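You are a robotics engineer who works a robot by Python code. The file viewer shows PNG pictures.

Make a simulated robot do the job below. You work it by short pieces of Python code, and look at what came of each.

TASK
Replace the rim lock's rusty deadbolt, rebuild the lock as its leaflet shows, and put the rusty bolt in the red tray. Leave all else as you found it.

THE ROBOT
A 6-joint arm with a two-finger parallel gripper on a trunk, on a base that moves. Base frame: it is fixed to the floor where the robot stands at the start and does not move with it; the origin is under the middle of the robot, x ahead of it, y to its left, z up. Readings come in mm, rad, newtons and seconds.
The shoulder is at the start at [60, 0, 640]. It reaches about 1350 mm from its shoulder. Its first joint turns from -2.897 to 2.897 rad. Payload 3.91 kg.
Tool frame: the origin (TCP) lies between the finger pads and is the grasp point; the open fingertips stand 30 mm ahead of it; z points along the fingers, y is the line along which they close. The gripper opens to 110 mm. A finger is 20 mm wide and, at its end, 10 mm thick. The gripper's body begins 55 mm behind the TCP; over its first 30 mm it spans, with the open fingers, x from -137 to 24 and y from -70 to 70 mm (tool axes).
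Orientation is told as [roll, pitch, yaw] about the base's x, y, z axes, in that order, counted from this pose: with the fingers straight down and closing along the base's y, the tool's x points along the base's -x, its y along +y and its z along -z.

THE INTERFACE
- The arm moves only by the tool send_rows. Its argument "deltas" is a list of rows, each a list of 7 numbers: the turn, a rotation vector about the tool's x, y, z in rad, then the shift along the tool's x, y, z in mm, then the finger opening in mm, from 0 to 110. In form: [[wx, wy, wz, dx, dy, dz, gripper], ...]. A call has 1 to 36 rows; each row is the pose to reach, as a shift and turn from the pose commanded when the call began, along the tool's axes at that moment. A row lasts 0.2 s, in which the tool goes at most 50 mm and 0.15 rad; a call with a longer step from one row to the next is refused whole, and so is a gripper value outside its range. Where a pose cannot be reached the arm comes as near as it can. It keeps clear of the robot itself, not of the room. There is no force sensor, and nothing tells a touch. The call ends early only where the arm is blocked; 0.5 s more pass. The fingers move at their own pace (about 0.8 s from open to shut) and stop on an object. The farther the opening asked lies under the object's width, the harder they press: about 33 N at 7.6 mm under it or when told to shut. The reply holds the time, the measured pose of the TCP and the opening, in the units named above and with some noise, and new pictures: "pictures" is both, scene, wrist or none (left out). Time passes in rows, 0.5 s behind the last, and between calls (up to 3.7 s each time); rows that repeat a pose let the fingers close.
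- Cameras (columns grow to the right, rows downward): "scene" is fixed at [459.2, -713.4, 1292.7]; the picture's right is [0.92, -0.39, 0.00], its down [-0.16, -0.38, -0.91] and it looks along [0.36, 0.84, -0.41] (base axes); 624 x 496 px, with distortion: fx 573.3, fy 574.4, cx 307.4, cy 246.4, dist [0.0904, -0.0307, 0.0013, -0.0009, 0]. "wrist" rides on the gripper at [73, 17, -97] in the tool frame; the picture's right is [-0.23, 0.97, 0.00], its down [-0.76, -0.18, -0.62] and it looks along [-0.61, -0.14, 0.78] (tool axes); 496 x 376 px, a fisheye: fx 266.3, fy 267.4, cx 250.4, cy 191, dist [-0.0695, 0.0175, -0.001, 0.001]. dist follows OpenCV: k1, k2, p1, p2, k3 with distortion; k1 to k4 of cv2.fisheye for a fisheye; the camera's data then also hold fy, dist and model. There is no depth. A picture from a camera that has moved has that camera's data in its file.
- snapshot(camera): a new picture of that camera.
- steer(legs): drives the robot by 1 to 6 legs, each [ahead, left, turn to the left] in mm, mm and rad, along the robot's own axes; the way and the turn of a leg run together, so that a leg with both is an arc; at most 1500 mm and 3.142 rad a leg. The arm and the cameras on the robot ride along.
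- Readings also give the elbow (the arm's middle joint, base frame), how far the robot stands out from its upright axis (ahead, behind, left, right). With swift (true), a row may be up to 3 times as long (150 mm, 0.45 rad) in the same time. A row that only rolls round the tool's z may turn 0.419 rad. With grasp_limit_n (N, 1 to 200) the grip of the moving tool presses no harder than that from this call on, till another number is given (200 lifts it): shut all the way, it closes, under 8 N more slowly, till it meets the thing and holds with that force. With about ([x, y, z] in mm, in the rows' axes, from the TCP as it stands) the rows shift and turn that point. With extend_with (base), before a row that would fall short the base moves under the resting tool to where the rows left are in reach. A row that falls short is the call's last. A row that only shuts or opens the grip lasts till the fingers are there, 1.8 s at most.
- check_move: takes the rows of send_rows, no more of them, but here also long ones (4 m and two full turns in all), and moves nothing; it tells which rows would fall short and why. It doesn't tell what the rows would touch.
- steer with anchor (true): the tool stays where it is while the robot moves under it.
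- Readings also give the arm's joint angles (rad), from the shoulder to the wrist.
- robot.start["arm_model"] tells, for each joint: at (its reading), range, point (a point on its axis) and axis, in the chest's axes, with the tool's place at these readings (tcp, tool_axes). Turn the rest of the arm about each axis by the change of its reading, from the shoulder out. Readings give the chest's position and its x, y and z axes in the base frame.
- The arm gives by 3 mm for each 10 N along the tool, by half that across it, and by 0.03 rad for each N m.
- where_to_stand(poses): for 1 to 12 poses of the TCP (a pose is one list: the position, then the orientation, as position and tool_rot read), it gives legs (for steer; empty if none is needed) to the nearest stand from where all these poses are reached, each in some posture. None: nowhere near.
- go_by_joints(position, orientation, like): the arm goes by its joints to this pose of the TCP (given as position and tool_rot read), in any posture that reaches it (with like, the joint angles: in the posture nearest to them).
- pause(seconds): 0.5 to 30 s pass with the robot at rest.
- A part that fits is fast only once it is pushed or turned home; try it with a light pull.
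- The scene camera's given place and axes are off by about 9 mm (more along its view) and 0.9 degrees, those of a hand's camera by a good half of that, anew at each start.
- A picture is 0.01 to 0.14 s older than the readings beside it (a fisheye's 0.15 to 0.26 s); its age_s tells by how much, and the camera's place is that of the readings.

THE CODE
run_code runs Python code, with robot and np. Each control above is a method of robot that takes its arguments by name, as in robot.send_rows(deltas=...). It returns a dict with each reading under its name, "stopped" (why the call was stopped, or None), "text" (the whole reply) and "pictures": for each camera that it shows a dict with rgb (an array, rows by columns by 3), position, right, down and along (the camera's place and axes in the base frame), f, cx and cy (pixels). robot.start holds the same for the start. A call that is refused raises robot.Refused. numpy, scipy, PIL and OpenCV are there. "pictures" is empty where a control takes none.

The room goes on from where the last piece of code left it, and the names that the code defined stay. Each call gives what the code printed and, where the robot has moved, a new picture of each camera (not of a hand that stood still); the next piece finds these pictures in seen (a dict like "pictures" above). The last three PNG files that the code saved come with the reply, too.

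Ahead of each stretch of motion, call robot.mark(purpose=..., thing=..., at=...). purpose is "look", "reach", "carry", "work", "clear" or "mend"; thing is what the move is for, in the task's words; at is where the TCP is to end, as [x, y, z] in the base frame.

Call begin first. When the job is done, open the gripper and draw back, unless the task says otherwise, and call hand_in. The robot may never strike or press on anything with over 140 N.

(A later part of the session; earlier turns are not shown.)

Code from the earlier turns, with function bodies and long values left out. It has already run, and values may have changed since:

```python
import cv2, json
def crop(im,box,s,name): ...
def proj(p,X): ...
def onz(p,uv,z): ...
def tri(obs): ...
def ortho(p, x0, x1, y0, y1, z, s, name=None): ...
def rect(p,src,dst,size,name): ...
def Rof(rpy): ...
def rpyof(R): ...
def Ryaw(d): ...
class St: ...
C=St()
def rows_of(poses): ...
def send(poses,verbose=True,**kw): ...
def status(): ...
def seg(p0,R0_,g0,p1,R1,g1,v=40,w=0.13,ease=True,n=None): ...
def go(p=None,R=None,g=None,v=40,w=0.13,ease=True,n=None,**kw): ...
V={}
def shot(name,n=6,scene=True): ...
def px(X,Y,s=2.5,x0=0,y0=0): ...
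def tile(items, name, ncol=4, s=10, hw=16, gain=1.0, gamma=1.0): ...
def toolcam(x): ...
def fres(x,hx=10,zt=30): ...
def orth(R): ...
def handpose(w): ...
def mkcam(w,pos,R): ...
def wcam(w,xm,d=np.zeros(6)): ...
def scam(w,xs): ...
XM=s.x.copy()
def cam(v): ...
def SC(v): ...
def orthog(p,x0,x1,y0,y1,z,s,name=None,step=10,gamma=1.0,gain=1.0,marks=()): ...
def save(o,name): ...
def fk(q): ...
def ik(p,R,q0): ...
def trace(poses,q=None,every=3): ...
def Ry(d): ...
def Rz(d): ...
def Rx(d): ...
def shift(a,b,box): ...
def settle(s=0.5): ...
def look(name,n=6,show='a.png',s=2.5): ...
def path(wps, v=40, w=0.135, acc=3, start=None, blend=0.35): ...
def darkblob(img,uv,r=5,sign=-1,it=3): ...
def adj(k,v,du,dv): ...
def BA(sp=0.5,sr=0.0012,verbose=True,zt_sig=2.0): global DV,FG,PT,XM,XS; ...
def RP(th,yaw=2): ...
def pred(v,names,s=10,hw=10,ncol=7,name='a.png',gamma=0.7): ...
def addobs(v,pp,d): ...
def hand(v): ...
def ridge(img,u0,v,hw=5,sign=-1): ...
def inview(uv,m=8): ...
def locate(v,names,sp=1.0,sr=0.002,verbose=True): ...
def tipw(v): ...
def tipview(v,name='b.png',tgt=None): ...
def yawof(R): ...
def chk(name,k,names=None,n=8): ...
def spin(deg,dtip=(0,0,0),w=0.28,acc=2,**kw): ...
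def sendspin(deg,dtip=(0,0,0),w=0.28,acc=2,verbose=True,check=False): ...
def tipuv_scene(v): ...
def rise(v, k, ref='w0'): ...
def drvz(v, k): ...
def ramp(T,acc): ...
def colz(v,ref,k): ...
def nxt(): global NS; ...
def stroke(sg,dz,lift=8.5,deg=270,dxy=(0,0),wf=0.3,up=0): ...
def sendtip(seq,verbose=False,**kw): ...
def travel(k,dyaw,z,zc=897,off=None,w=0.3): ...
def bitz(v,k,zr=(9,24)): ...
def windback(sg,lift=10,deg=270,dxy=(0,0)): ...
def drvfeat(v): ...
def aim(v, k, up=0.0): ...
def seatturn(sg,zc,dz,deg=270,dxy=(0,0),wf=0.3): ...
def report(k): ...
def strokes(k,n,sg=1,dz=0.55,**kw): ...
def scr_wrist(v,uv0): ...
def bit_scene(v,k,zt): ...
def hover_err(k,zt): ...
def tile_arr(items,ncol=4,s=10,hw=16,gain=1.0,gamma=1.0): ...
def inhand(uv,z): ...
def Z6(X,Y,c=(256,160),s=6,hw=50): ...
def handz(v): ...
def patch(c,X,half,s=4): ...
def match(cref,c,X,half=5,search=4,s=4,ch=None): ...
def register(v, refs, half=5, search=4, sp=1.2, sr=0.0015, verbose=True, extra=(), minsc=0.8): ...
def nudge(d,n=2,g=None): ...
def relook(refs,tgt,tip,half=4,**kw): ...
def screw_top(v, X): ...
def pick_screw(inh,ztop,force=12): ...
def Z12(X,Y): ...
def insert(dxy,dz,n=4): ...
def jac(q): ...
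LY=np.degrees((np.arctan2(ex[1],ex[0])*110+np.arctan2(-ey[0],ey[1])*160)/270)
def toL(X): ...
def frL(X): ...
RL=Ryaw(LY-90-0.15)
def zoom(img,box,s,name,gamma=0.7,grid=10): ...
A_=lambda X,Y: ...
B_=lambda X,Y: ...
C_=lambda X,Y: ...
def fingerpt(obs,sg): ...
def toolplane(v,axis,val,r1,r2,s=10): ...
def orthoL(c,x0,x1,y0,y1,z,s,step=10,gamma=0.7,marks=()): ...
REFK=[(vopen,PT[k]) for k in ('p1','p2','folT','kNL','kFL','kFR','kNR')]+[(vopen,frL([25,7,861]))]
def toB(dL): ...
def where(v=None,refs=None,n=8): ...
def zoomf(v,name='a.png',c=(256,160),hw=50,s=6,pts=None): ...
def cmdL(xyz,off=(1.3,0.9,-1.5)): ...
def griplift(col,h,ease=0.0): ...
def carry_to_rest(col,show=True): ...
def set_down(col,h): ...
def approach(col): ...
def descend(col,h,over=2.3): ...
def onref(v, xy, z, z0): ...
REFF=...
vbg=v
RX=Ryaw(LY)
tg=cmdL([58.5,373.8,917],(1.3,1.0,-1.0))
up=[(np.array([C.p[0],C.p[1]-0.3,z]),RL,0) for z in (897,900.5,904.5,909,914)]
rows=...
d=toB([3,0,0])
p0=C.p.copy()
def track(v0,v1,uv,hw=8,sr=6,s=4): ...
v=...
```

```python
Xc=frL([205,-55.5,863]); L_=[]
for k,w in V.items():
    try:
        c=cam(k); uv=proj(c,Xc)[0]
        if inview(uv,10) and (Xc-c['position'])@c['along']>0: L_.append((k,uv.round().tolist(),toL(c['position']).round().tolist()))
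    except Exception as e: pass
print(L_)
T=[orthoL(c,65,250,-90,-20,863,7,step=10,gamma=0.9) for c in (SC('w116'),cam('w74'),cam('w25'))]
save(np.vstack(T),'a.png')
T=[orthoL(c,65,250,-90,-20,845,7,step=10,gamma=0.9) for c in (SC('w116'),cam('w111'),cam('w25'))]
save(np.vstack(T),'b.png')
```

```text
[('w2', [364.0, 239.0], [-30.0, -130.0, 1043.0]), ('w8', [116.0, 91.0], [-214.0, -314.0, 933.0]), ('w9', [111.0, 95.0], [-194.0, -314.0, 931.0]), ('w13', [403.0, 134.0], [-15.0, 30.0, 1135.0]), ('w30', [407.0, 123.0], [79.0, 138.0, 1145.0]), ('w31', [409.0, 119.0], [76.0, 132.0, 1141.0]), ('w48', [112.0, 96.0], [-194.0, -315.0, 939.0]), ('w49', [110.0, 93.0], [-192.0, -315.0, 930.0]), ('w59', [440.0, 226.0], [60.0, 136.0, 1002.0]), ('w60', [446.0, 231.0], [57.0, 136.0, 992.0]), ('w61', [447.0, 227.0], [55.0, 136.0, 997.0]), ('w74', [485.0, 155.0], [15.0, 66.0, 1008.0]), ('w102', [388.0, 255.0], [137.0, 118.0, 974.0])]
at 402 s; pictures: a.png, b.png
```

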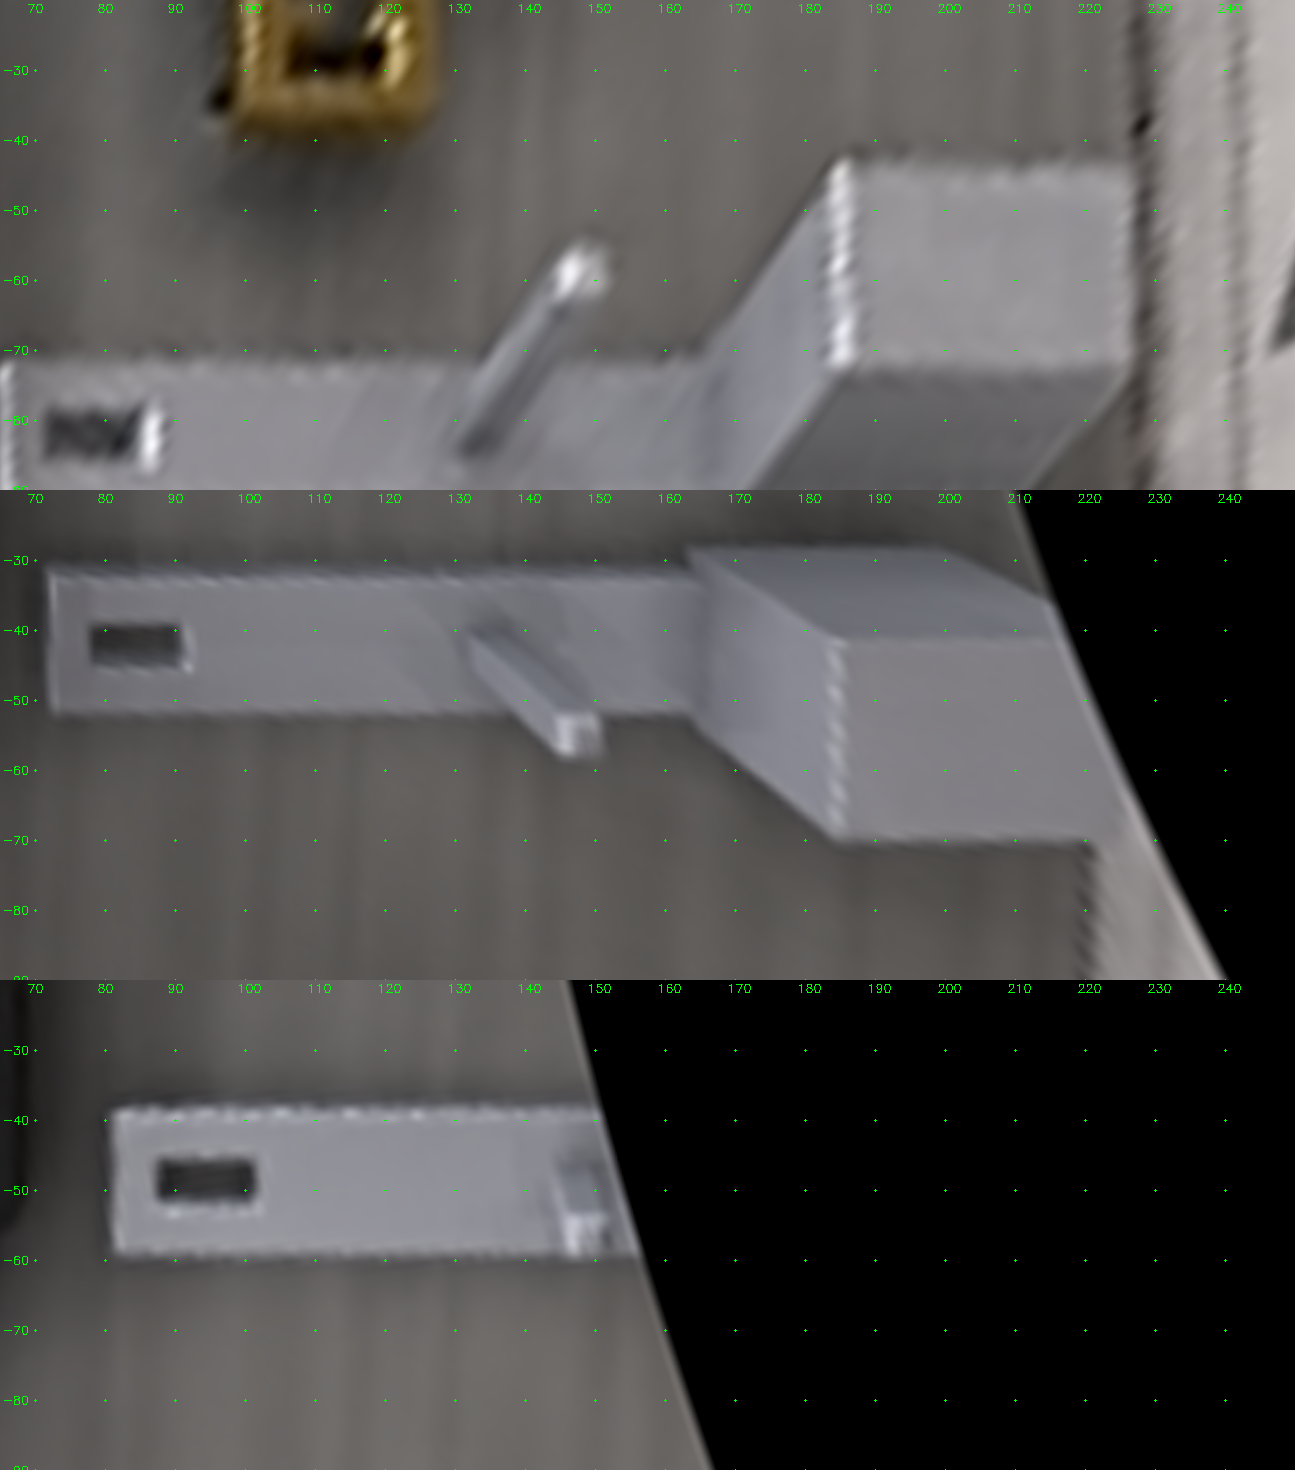

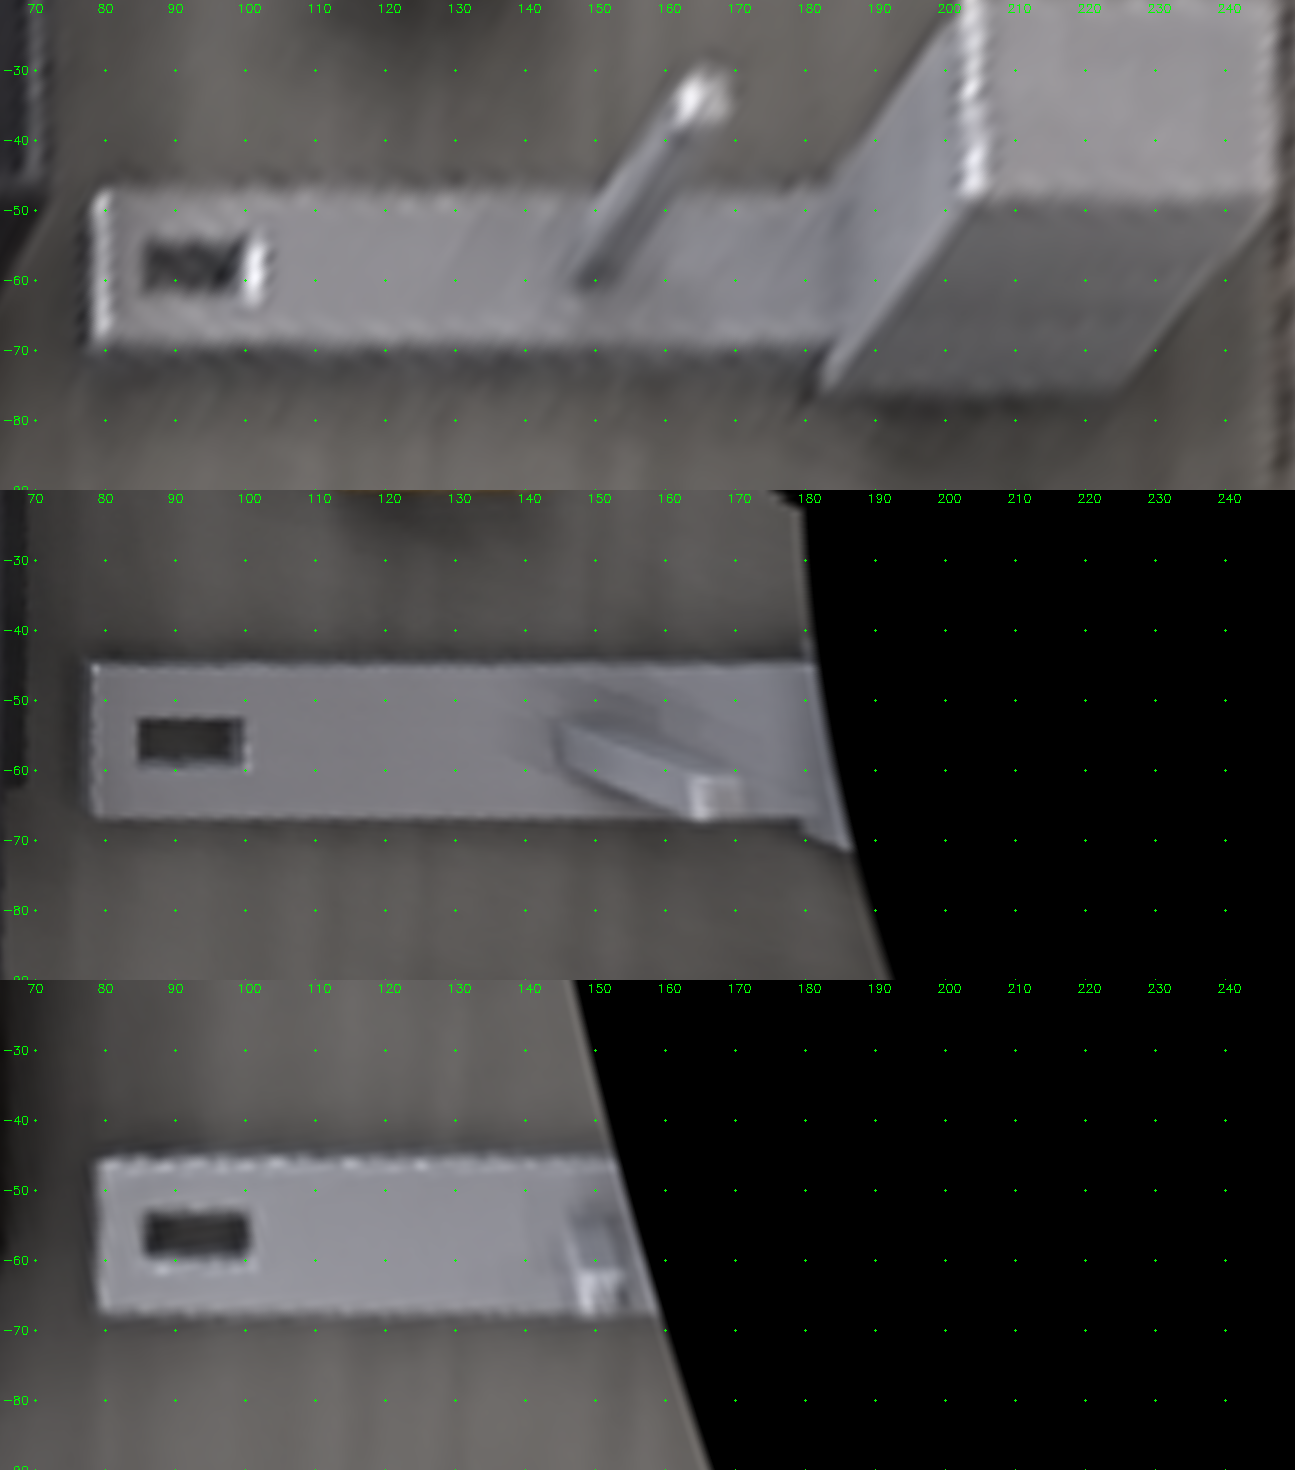

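```python
def orthoT(v,x0,x1,z0,z1,y,s=4,step=20):
    hp,hR=hand(v); c=SC(v)
    xs=x0+(np.arange(int((x1-x0)*s))+.5)/s; zs=z1-(np.arange(int((z1-z0)*s))+.5)/s
    XX,ZZ=np.meshgrid(xs,zs); uv=proj(c,hp+np.c_[-XX.ravel(),np.full(XX.size,y),-ZZ.ravel()]@hR.T).reshape(XX.shape+(2,)).astype(np.float32)
    o=np.ascontiguousarray((255*np.clip(cv2.remap(np.float32(c['f32']),uv[...,0],uv[...,1],cv2.INTER_CUBIC)/255,0,1)**0.7).astype(np.uint8))
    for x in np.arange(np.ceil(x0/step)*step,x1,step):
        cv2.putText(o,'%d'%x,(int((x-x0)*s)-8,12),0,0.4,(0,255,0),1)
        for z in np.arange(np.ceil(z0/step)*step,z1,step): cv2.circle(o,(int((x-x0)*s),int((z1-z)*s)),1,(0,255,0),-1)
    for z in np.arange(np.ceil(z0/step)*step,z1,step): cv2.putText(o,'%d'%z,(2,int((z1-z)*s)+4),0,0.4,(0,255,0),1)
    return o
save(orthoT('w116',-130,210,-50,220,0),'a.png')
for k in ('w2','w8'): crop(V[k]['rgb'],(0,0,496,376),2.5,k+'.png')
```

```text
at 402 s; pictures: a.png, w2.png, w8.png
```

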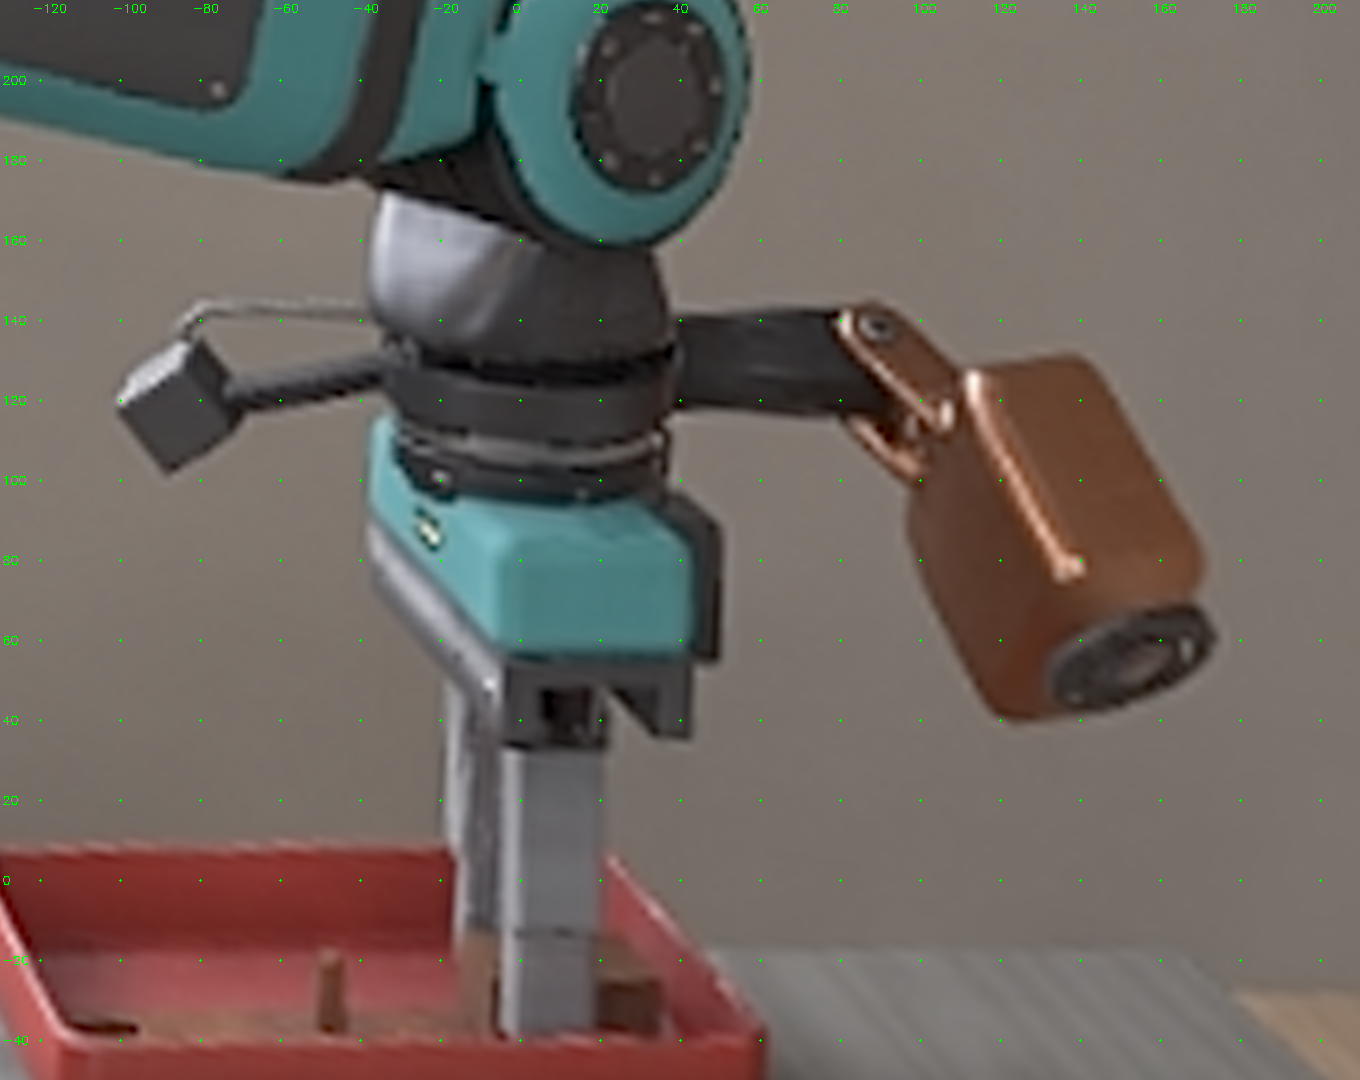

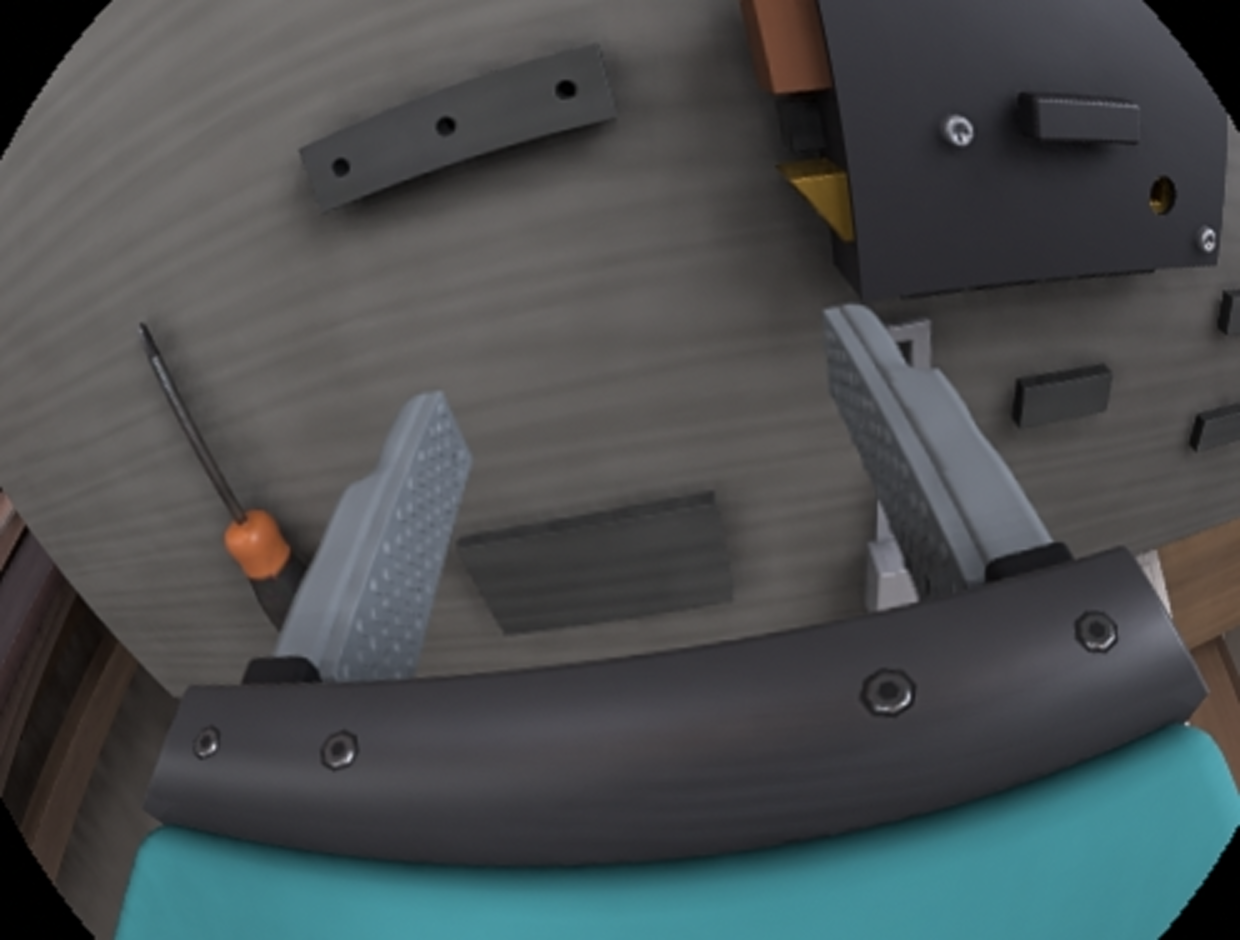

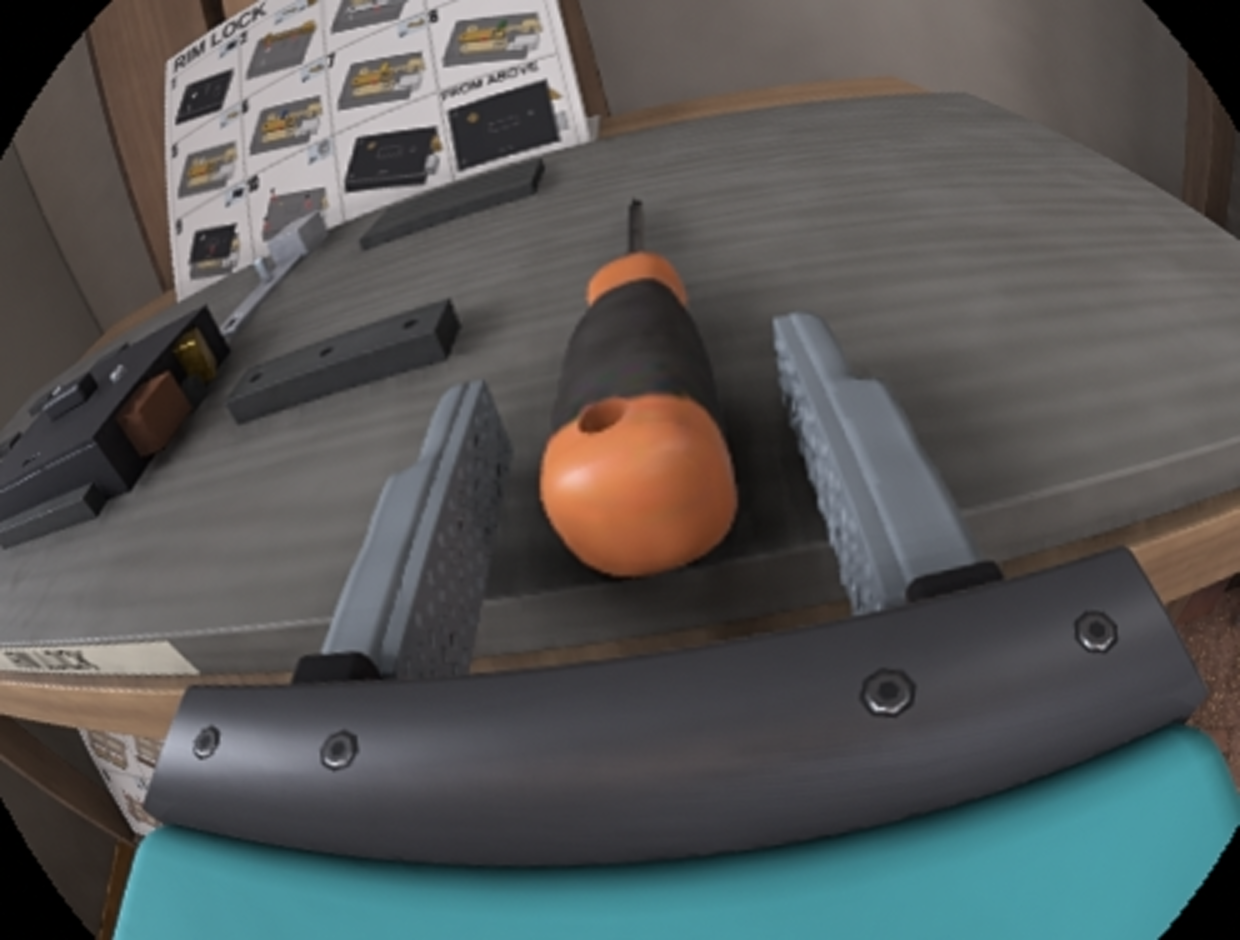

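```python
p=C.p+[0,0,-1.3]; send([(p,RX,0),(p,RX,0)],verbose=False)
robot.mark(purpose='clear',thing='rusty bolt',at=(p+[0,0,35]).round().tolist())
send([(p,RX,38)],verbose=False)
tg=cmdL([157.3,-55,884],(2.0,0.0,-1.5))
robot.mark(purpose='reach',thing='new deadbolt',at=frL([157.3,-55,871]).round().tolist())
rows=path([(p+[0,0,24],RX,38),(p+[4,-25,48],RX,38),(tg+[-8,30,38],RX,31),(tg+[0,0,16],RX,31),(tg,RX,31)],v=42,acc=2.5)
print(len(rows)); send(rows,verbose=False)
v=nxt(); settle(); shot(v,8); print(v,toL(hand(v)[0]),yawof(hand(v)[1])-LY,C.last['gripper_width'])
save(np.vstack([orthoL(cam(v),65,250,-90,-20,z,7,step=10,gamma=0.9) for z in (845,863)]),'a.png')
```

```text
15
w117 [157.1  -57.04 884.89] -0.14640498512256483 31.6
at 408 s; pictures: scene, wrist, a.png
```

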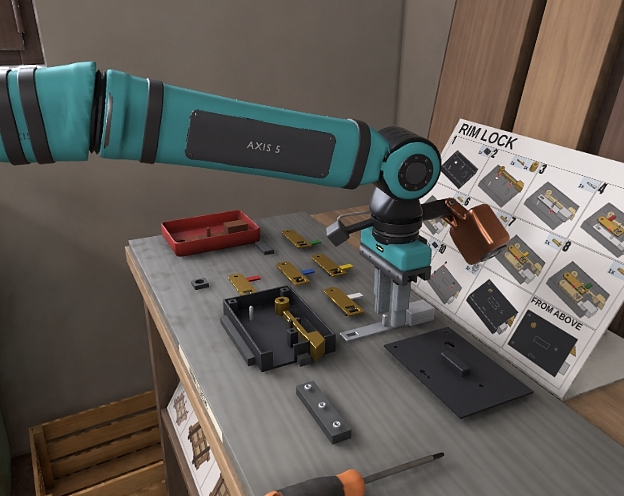

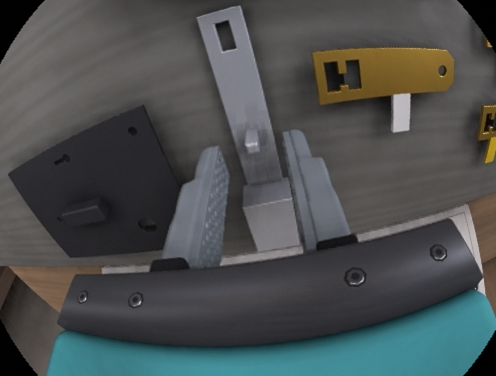

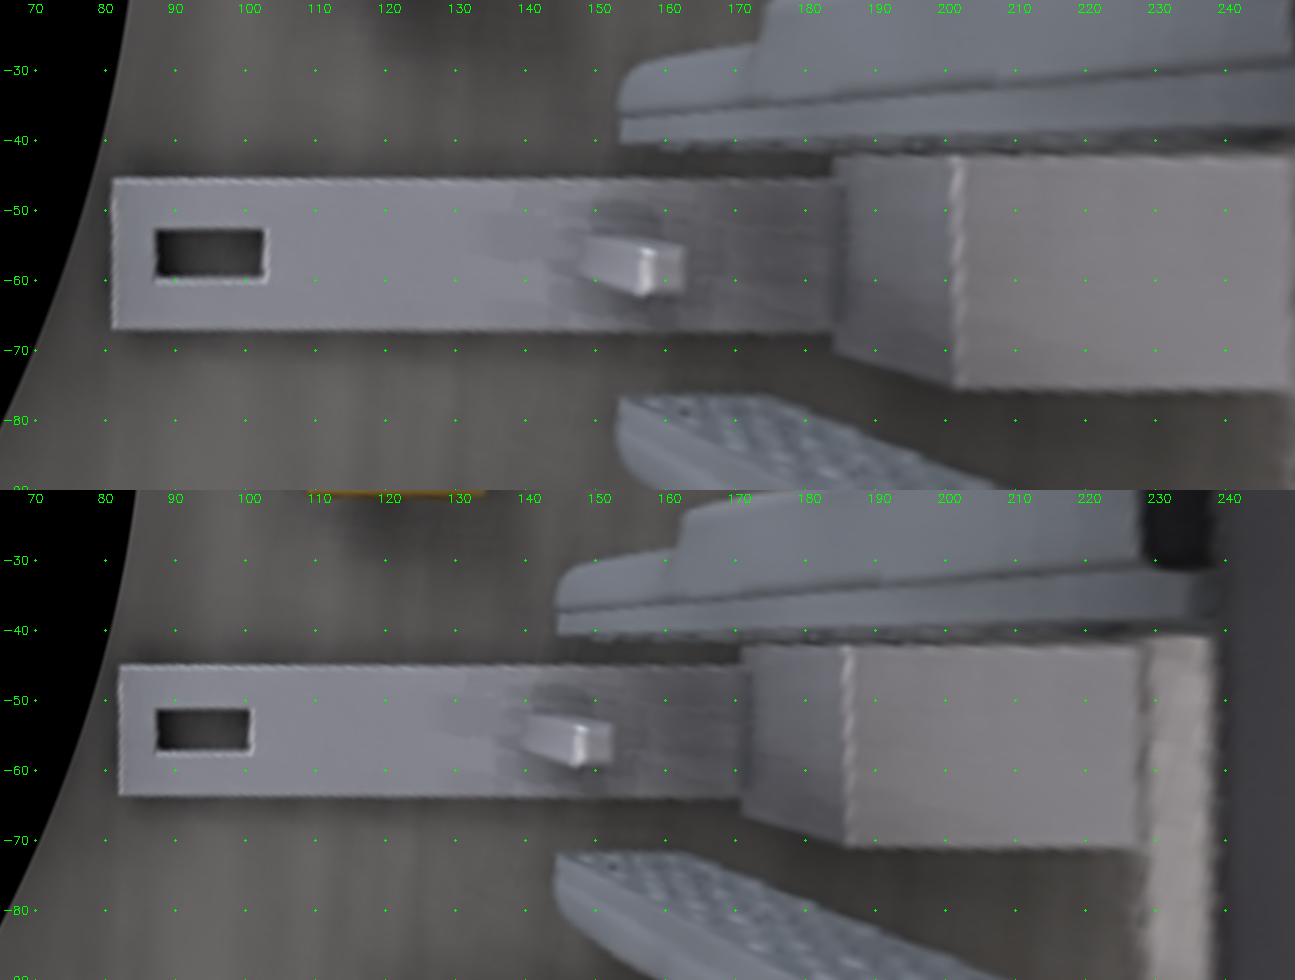

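```python
d=toB([2.2,1.5,0]); d[2]=868.9-C.p[2]; p0=C.p.copy()
send([(p0+d*[min(1,2*s),min(1,2*s),s],RX,30) for s in ramp(3.5,1.5)],verbose=False)
v=nxt(); settle(); shot(v,8); print(v,toL(hand(v)[0]),yawof(hand(v)[1])-LY,C.last['position'][2],C.last['gripper_width'])
save(np.vstack([orthoL(cam(v),65,250,-90,-20,z,7,step=10,gamma=0.9) for z in (845,863)]),'a.png'); zoomf(v,'b.png',hw=100,s=3,c=(256,135))
```

```text
w118 [159.22 -55.39 871.3 ] -0.12780610464628772 869.6 29.7
at 410 s; pictures: scene, wrist, a.png, b.png
```

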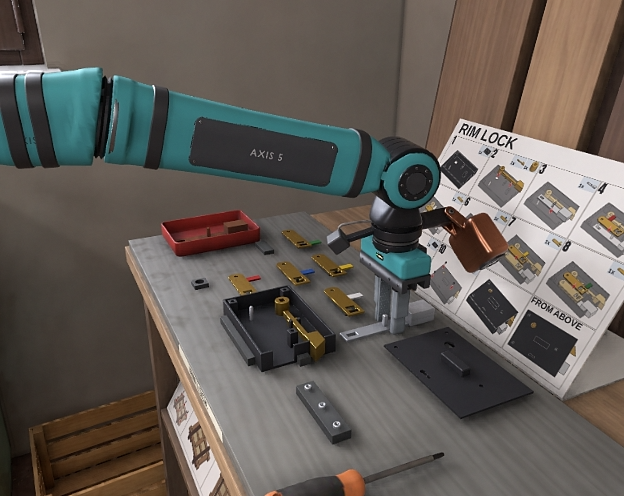

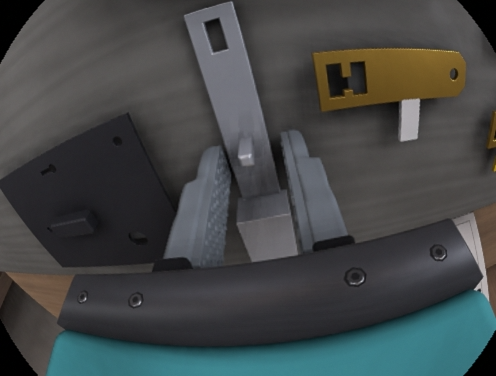

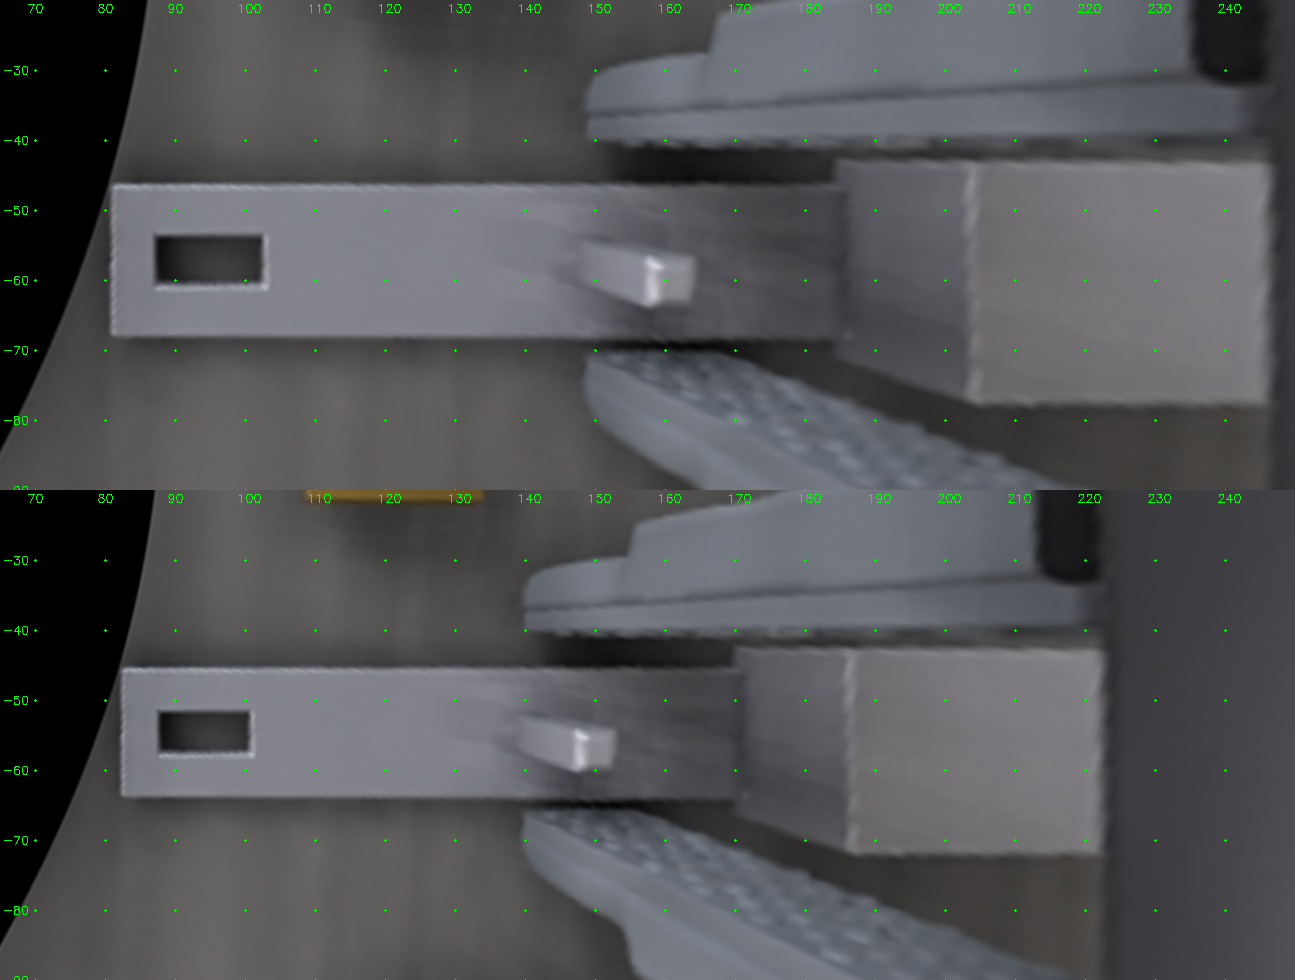

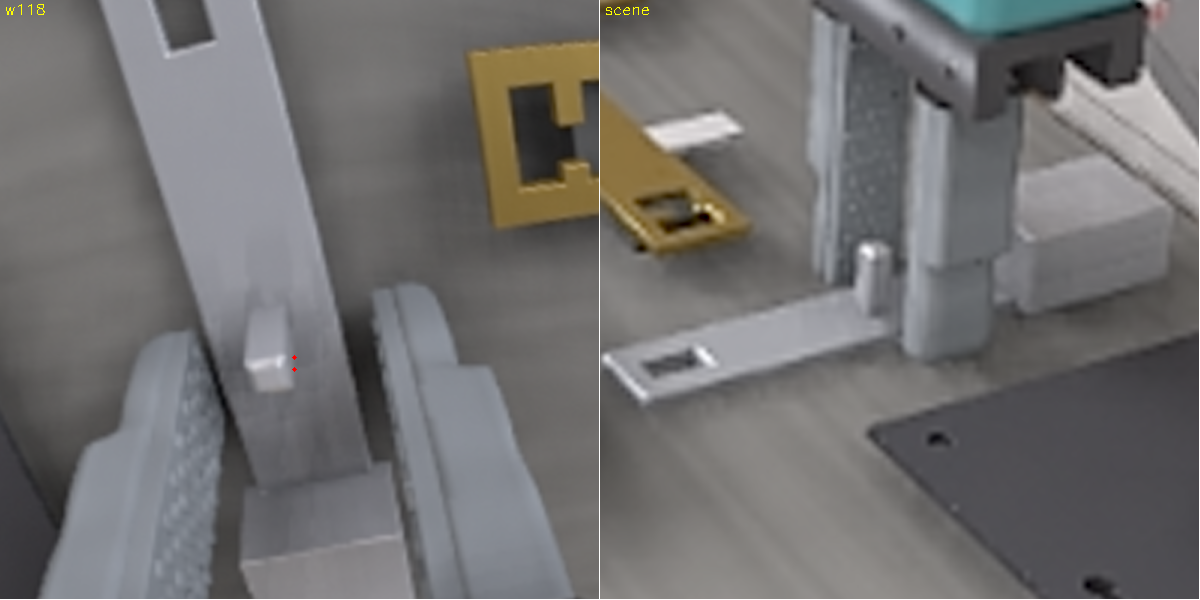

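```python
p=C.p+toB([0,-1.0,-0.5]); send([(p,RX,27),(p,RX,0)],grasp_limit_n=200,verbose=False)
v=nxt(); settle(); shot(v,8); vng=v; print(v,toL(hand(v)[0]),yawof(hand(v)[1])-LY,C.last['position'][2],C.last['gripper_width'])
robot.mark(purpose='carry',thing='new deadbolt',at=frL([-22.7,-27,874]).round().tolist())
nudge([0,0,8],n=3)
v=nxt(); settle(); shot(v,8); vng2=v; print(v,toL(hand(v)[0]),yawof(hand(v)[1])-LY,C.last['position'][2],C.last['gripper_width'])
for uv in ((217,35),(248,152),(240,222),(262,195)): print(uv,track(vng,vng2,uv))
a=tile_arr([(V[x]['f32'],(246,135),x) for x in (vng,vng2)],s=2.5,hw=136,gamma=0.8); us=proj(SC(v),frL([155,-56,850]))[0]
b=tile_arr([(V[x]['S']['f32'],tuple(us),x) for x in (vng,vng2)],s=5,hw=68,gamma=0.8); save(np.vstack([a,b[150:520]]),'a.png')
```

```text
w119 [158.56 -55.53 870.32] -0.00022686184412501476 870.1 21.6
w120 [156.61 -55.07 877.17] -0.12988649530388674 876.5 21.6
(217, 35) [0.25 0.25 0.99]
(248, 152) [0. 0. 1.]
(240, 222) [0. 0. 1.]
(262, 195) [0.   0.   0.99]
at 413 s; pictures: scene, wrist, a.png
```

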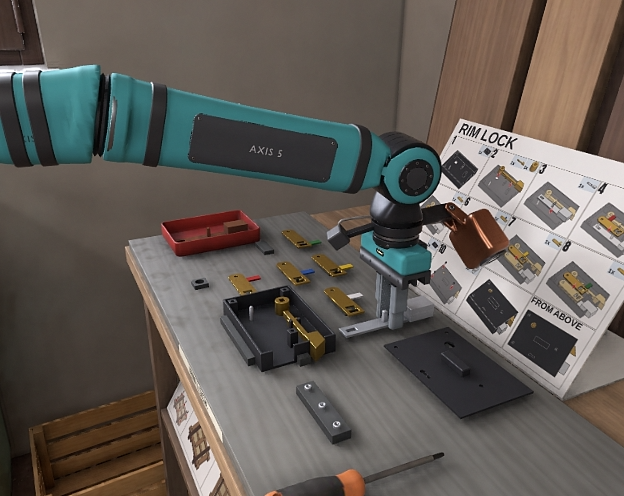

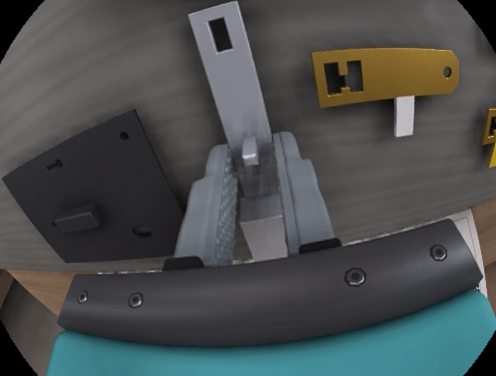

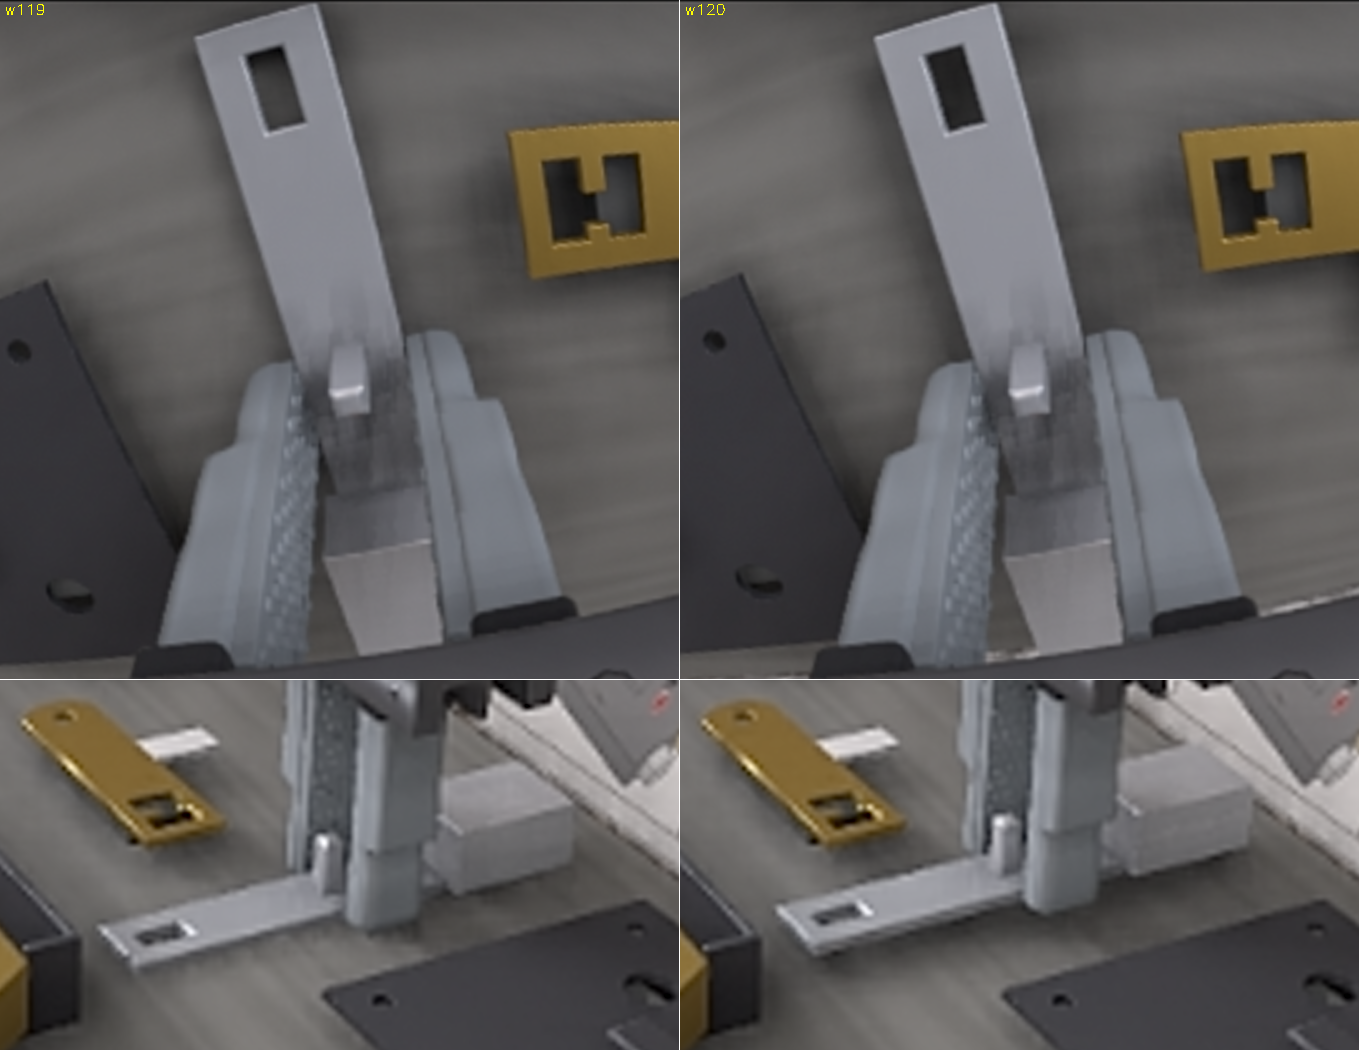

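```python
def orthoH(v,x0,x1,y0,y1,z,s,step=10,gamma=0.8,marks=()):
    # picture in hand axes: right = tool y, up = tool x
    c=toolcam(XM); ys=y0+(np.arange(int((y1-y0)*s))+.5)/s; xs=x1-(np.arange(int((x1-x0)*s))+.5)/s
    YY,XX=np.meshgrid(ys,xs); uv=proj(c,np.c_[XX.ravel(),YY.ravel(),np.full(XX.size,z)]).reshape(XX.shape+(2,)).astype(np.float32)
    o=np.ascontiguousarray((255*np.clip(cv2.remap(np.float32(V[v]['f32']),uv[...,0],uv[...,1],cv2.INTER_CUBIC)/255,0,1)**gamma).astype(np.uint8))
    for y in np.arange(np.ceil(y0/step)*step,y1,step):
        cv2.putText(o,'%d'%y,(int((y-y0)*s)-8,12),0,0.4,(0,255,0),1)
        for x in np.arange(np.ceil(x0/step)*step,x1,step): cv2.circle(o,(int((y-y0)*s),int((x1-x)*s)),1,(0,255,0),-1)
    for x in np.arange(np.ceil(x0/step)*step,x1,step): cv2.putText(o,'%d'%x,(2,int((x1-x)*s)+4),0,0.4,(0,255,0),1)
    for m in marks: cv2.drawMarker(o,(int((m[1]-y0)*s),int((x1-m[0])*s)),(255,0,0),cv2.MARKER_CROSS,10,1)
    return o
save(np.hstack([orthoH(vng2,-65,85,-25,25,25.5,8),orthoH(vng2,-65,85,-25,25,7.5,8),orthoH(vbg,-65,85,-25,25,36.5,8),orthoH(vbg,-65,85,-25,25,18.5,8)]),'a.png')
```

```text
at 413 s; pictures: a.png
```

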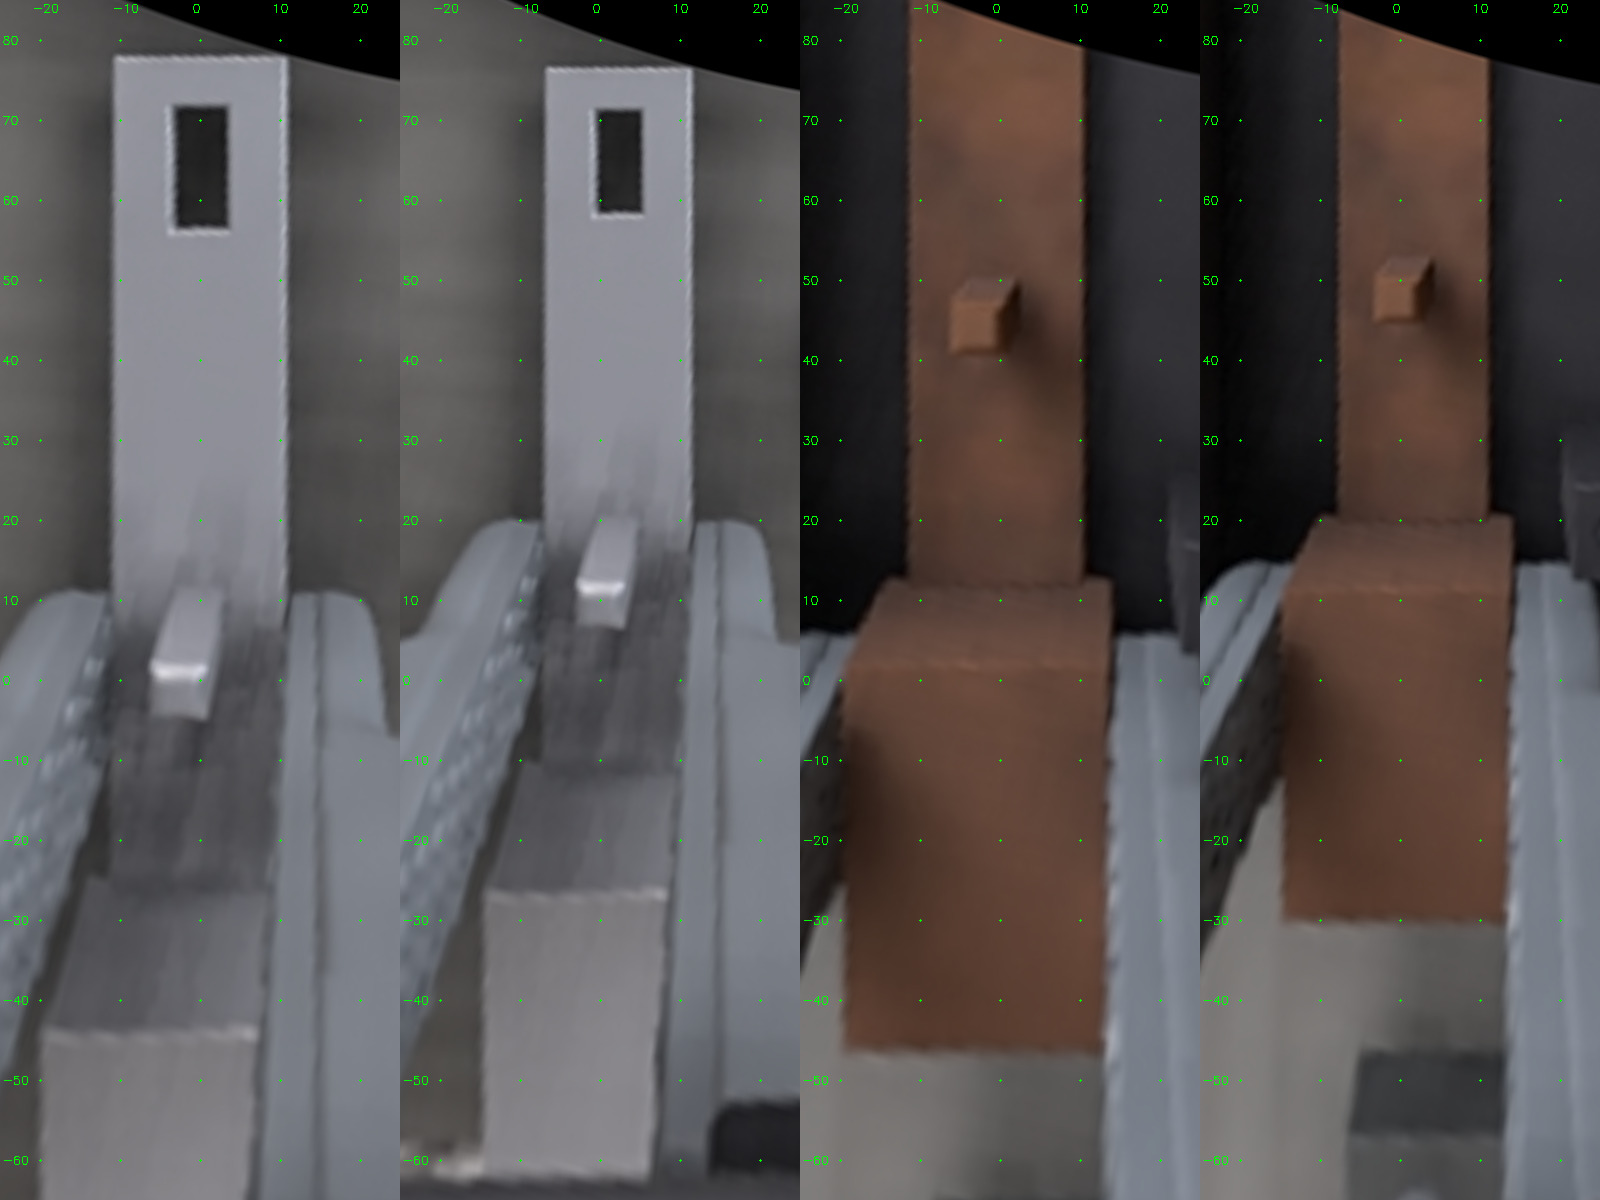

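```python
tg=cmdL([-23.6,-25,900.5],(0.8,0.9,-1.2)); p=C.p.copy()
rows=path([(p+[-4,0,32],RX,0),(frL([105,-47,921]),Ryaw(LY-25),0),(tg+[10,-2,14],RL,0),(tg,RL,0)],v=34,w=0.12,acc=2.5)
print(len(rows)); send(rows,verbose=False)
REFA=REFK+REFF
v=nxt(); settle(); shot(v,10); register(v,REFA,half=6); hp,hR=hand(v); print(v,toL(hp),yawof(hR)-LY+90,C.last['gripper_width'])
print('slot end ctr',toL(hp+hR@[67,-0.15,29.5]),'head at wall',toL(hp+hR@[-52,-0.2,29.5]))
for uv in ((217,35),(248,152),(240,222)): print(uv,track(vng,v,uv))
a=orthoL(cam(v),-60,20,-100,60,868,7,gamma=0.6,marks=[(-23.7,42)]); b=orthoL(cam(v),-60,20,-100,60,hp[2]-25.5,7,gamma=0.6,marks=[(-23.7,42)])
save(np.hstack([a,b]),'a.png')
```

```text
18
register w121 [-1.03  1.47  0.87] [-0.58 -0.28  1.01] {2: [-0.7, 0.2], 5: [0.1, 0.1], 7: [0.1, -1.0], 10: [0.1, 0.1], 11: [-0.2, 0.2], 12: [0.4, -0.2]} hand [683.38 -59.19 902.06] -cmd [-3.95 -0.08  2.76]
w121 [-26.71 -24.06 902.06] 0.09592303740828356 21.6
slot end ctr [-26.88  42.87 872.39] head at wall [-26.73 -76.13 872.69]
(217, 35) [0.   4.25 0.98]
(248, 152) [-1.    0.    0.92]
(240, 222) [-1.   -0.5   0.62]
at 417 s; pictures: scene, wrist, a.png
```

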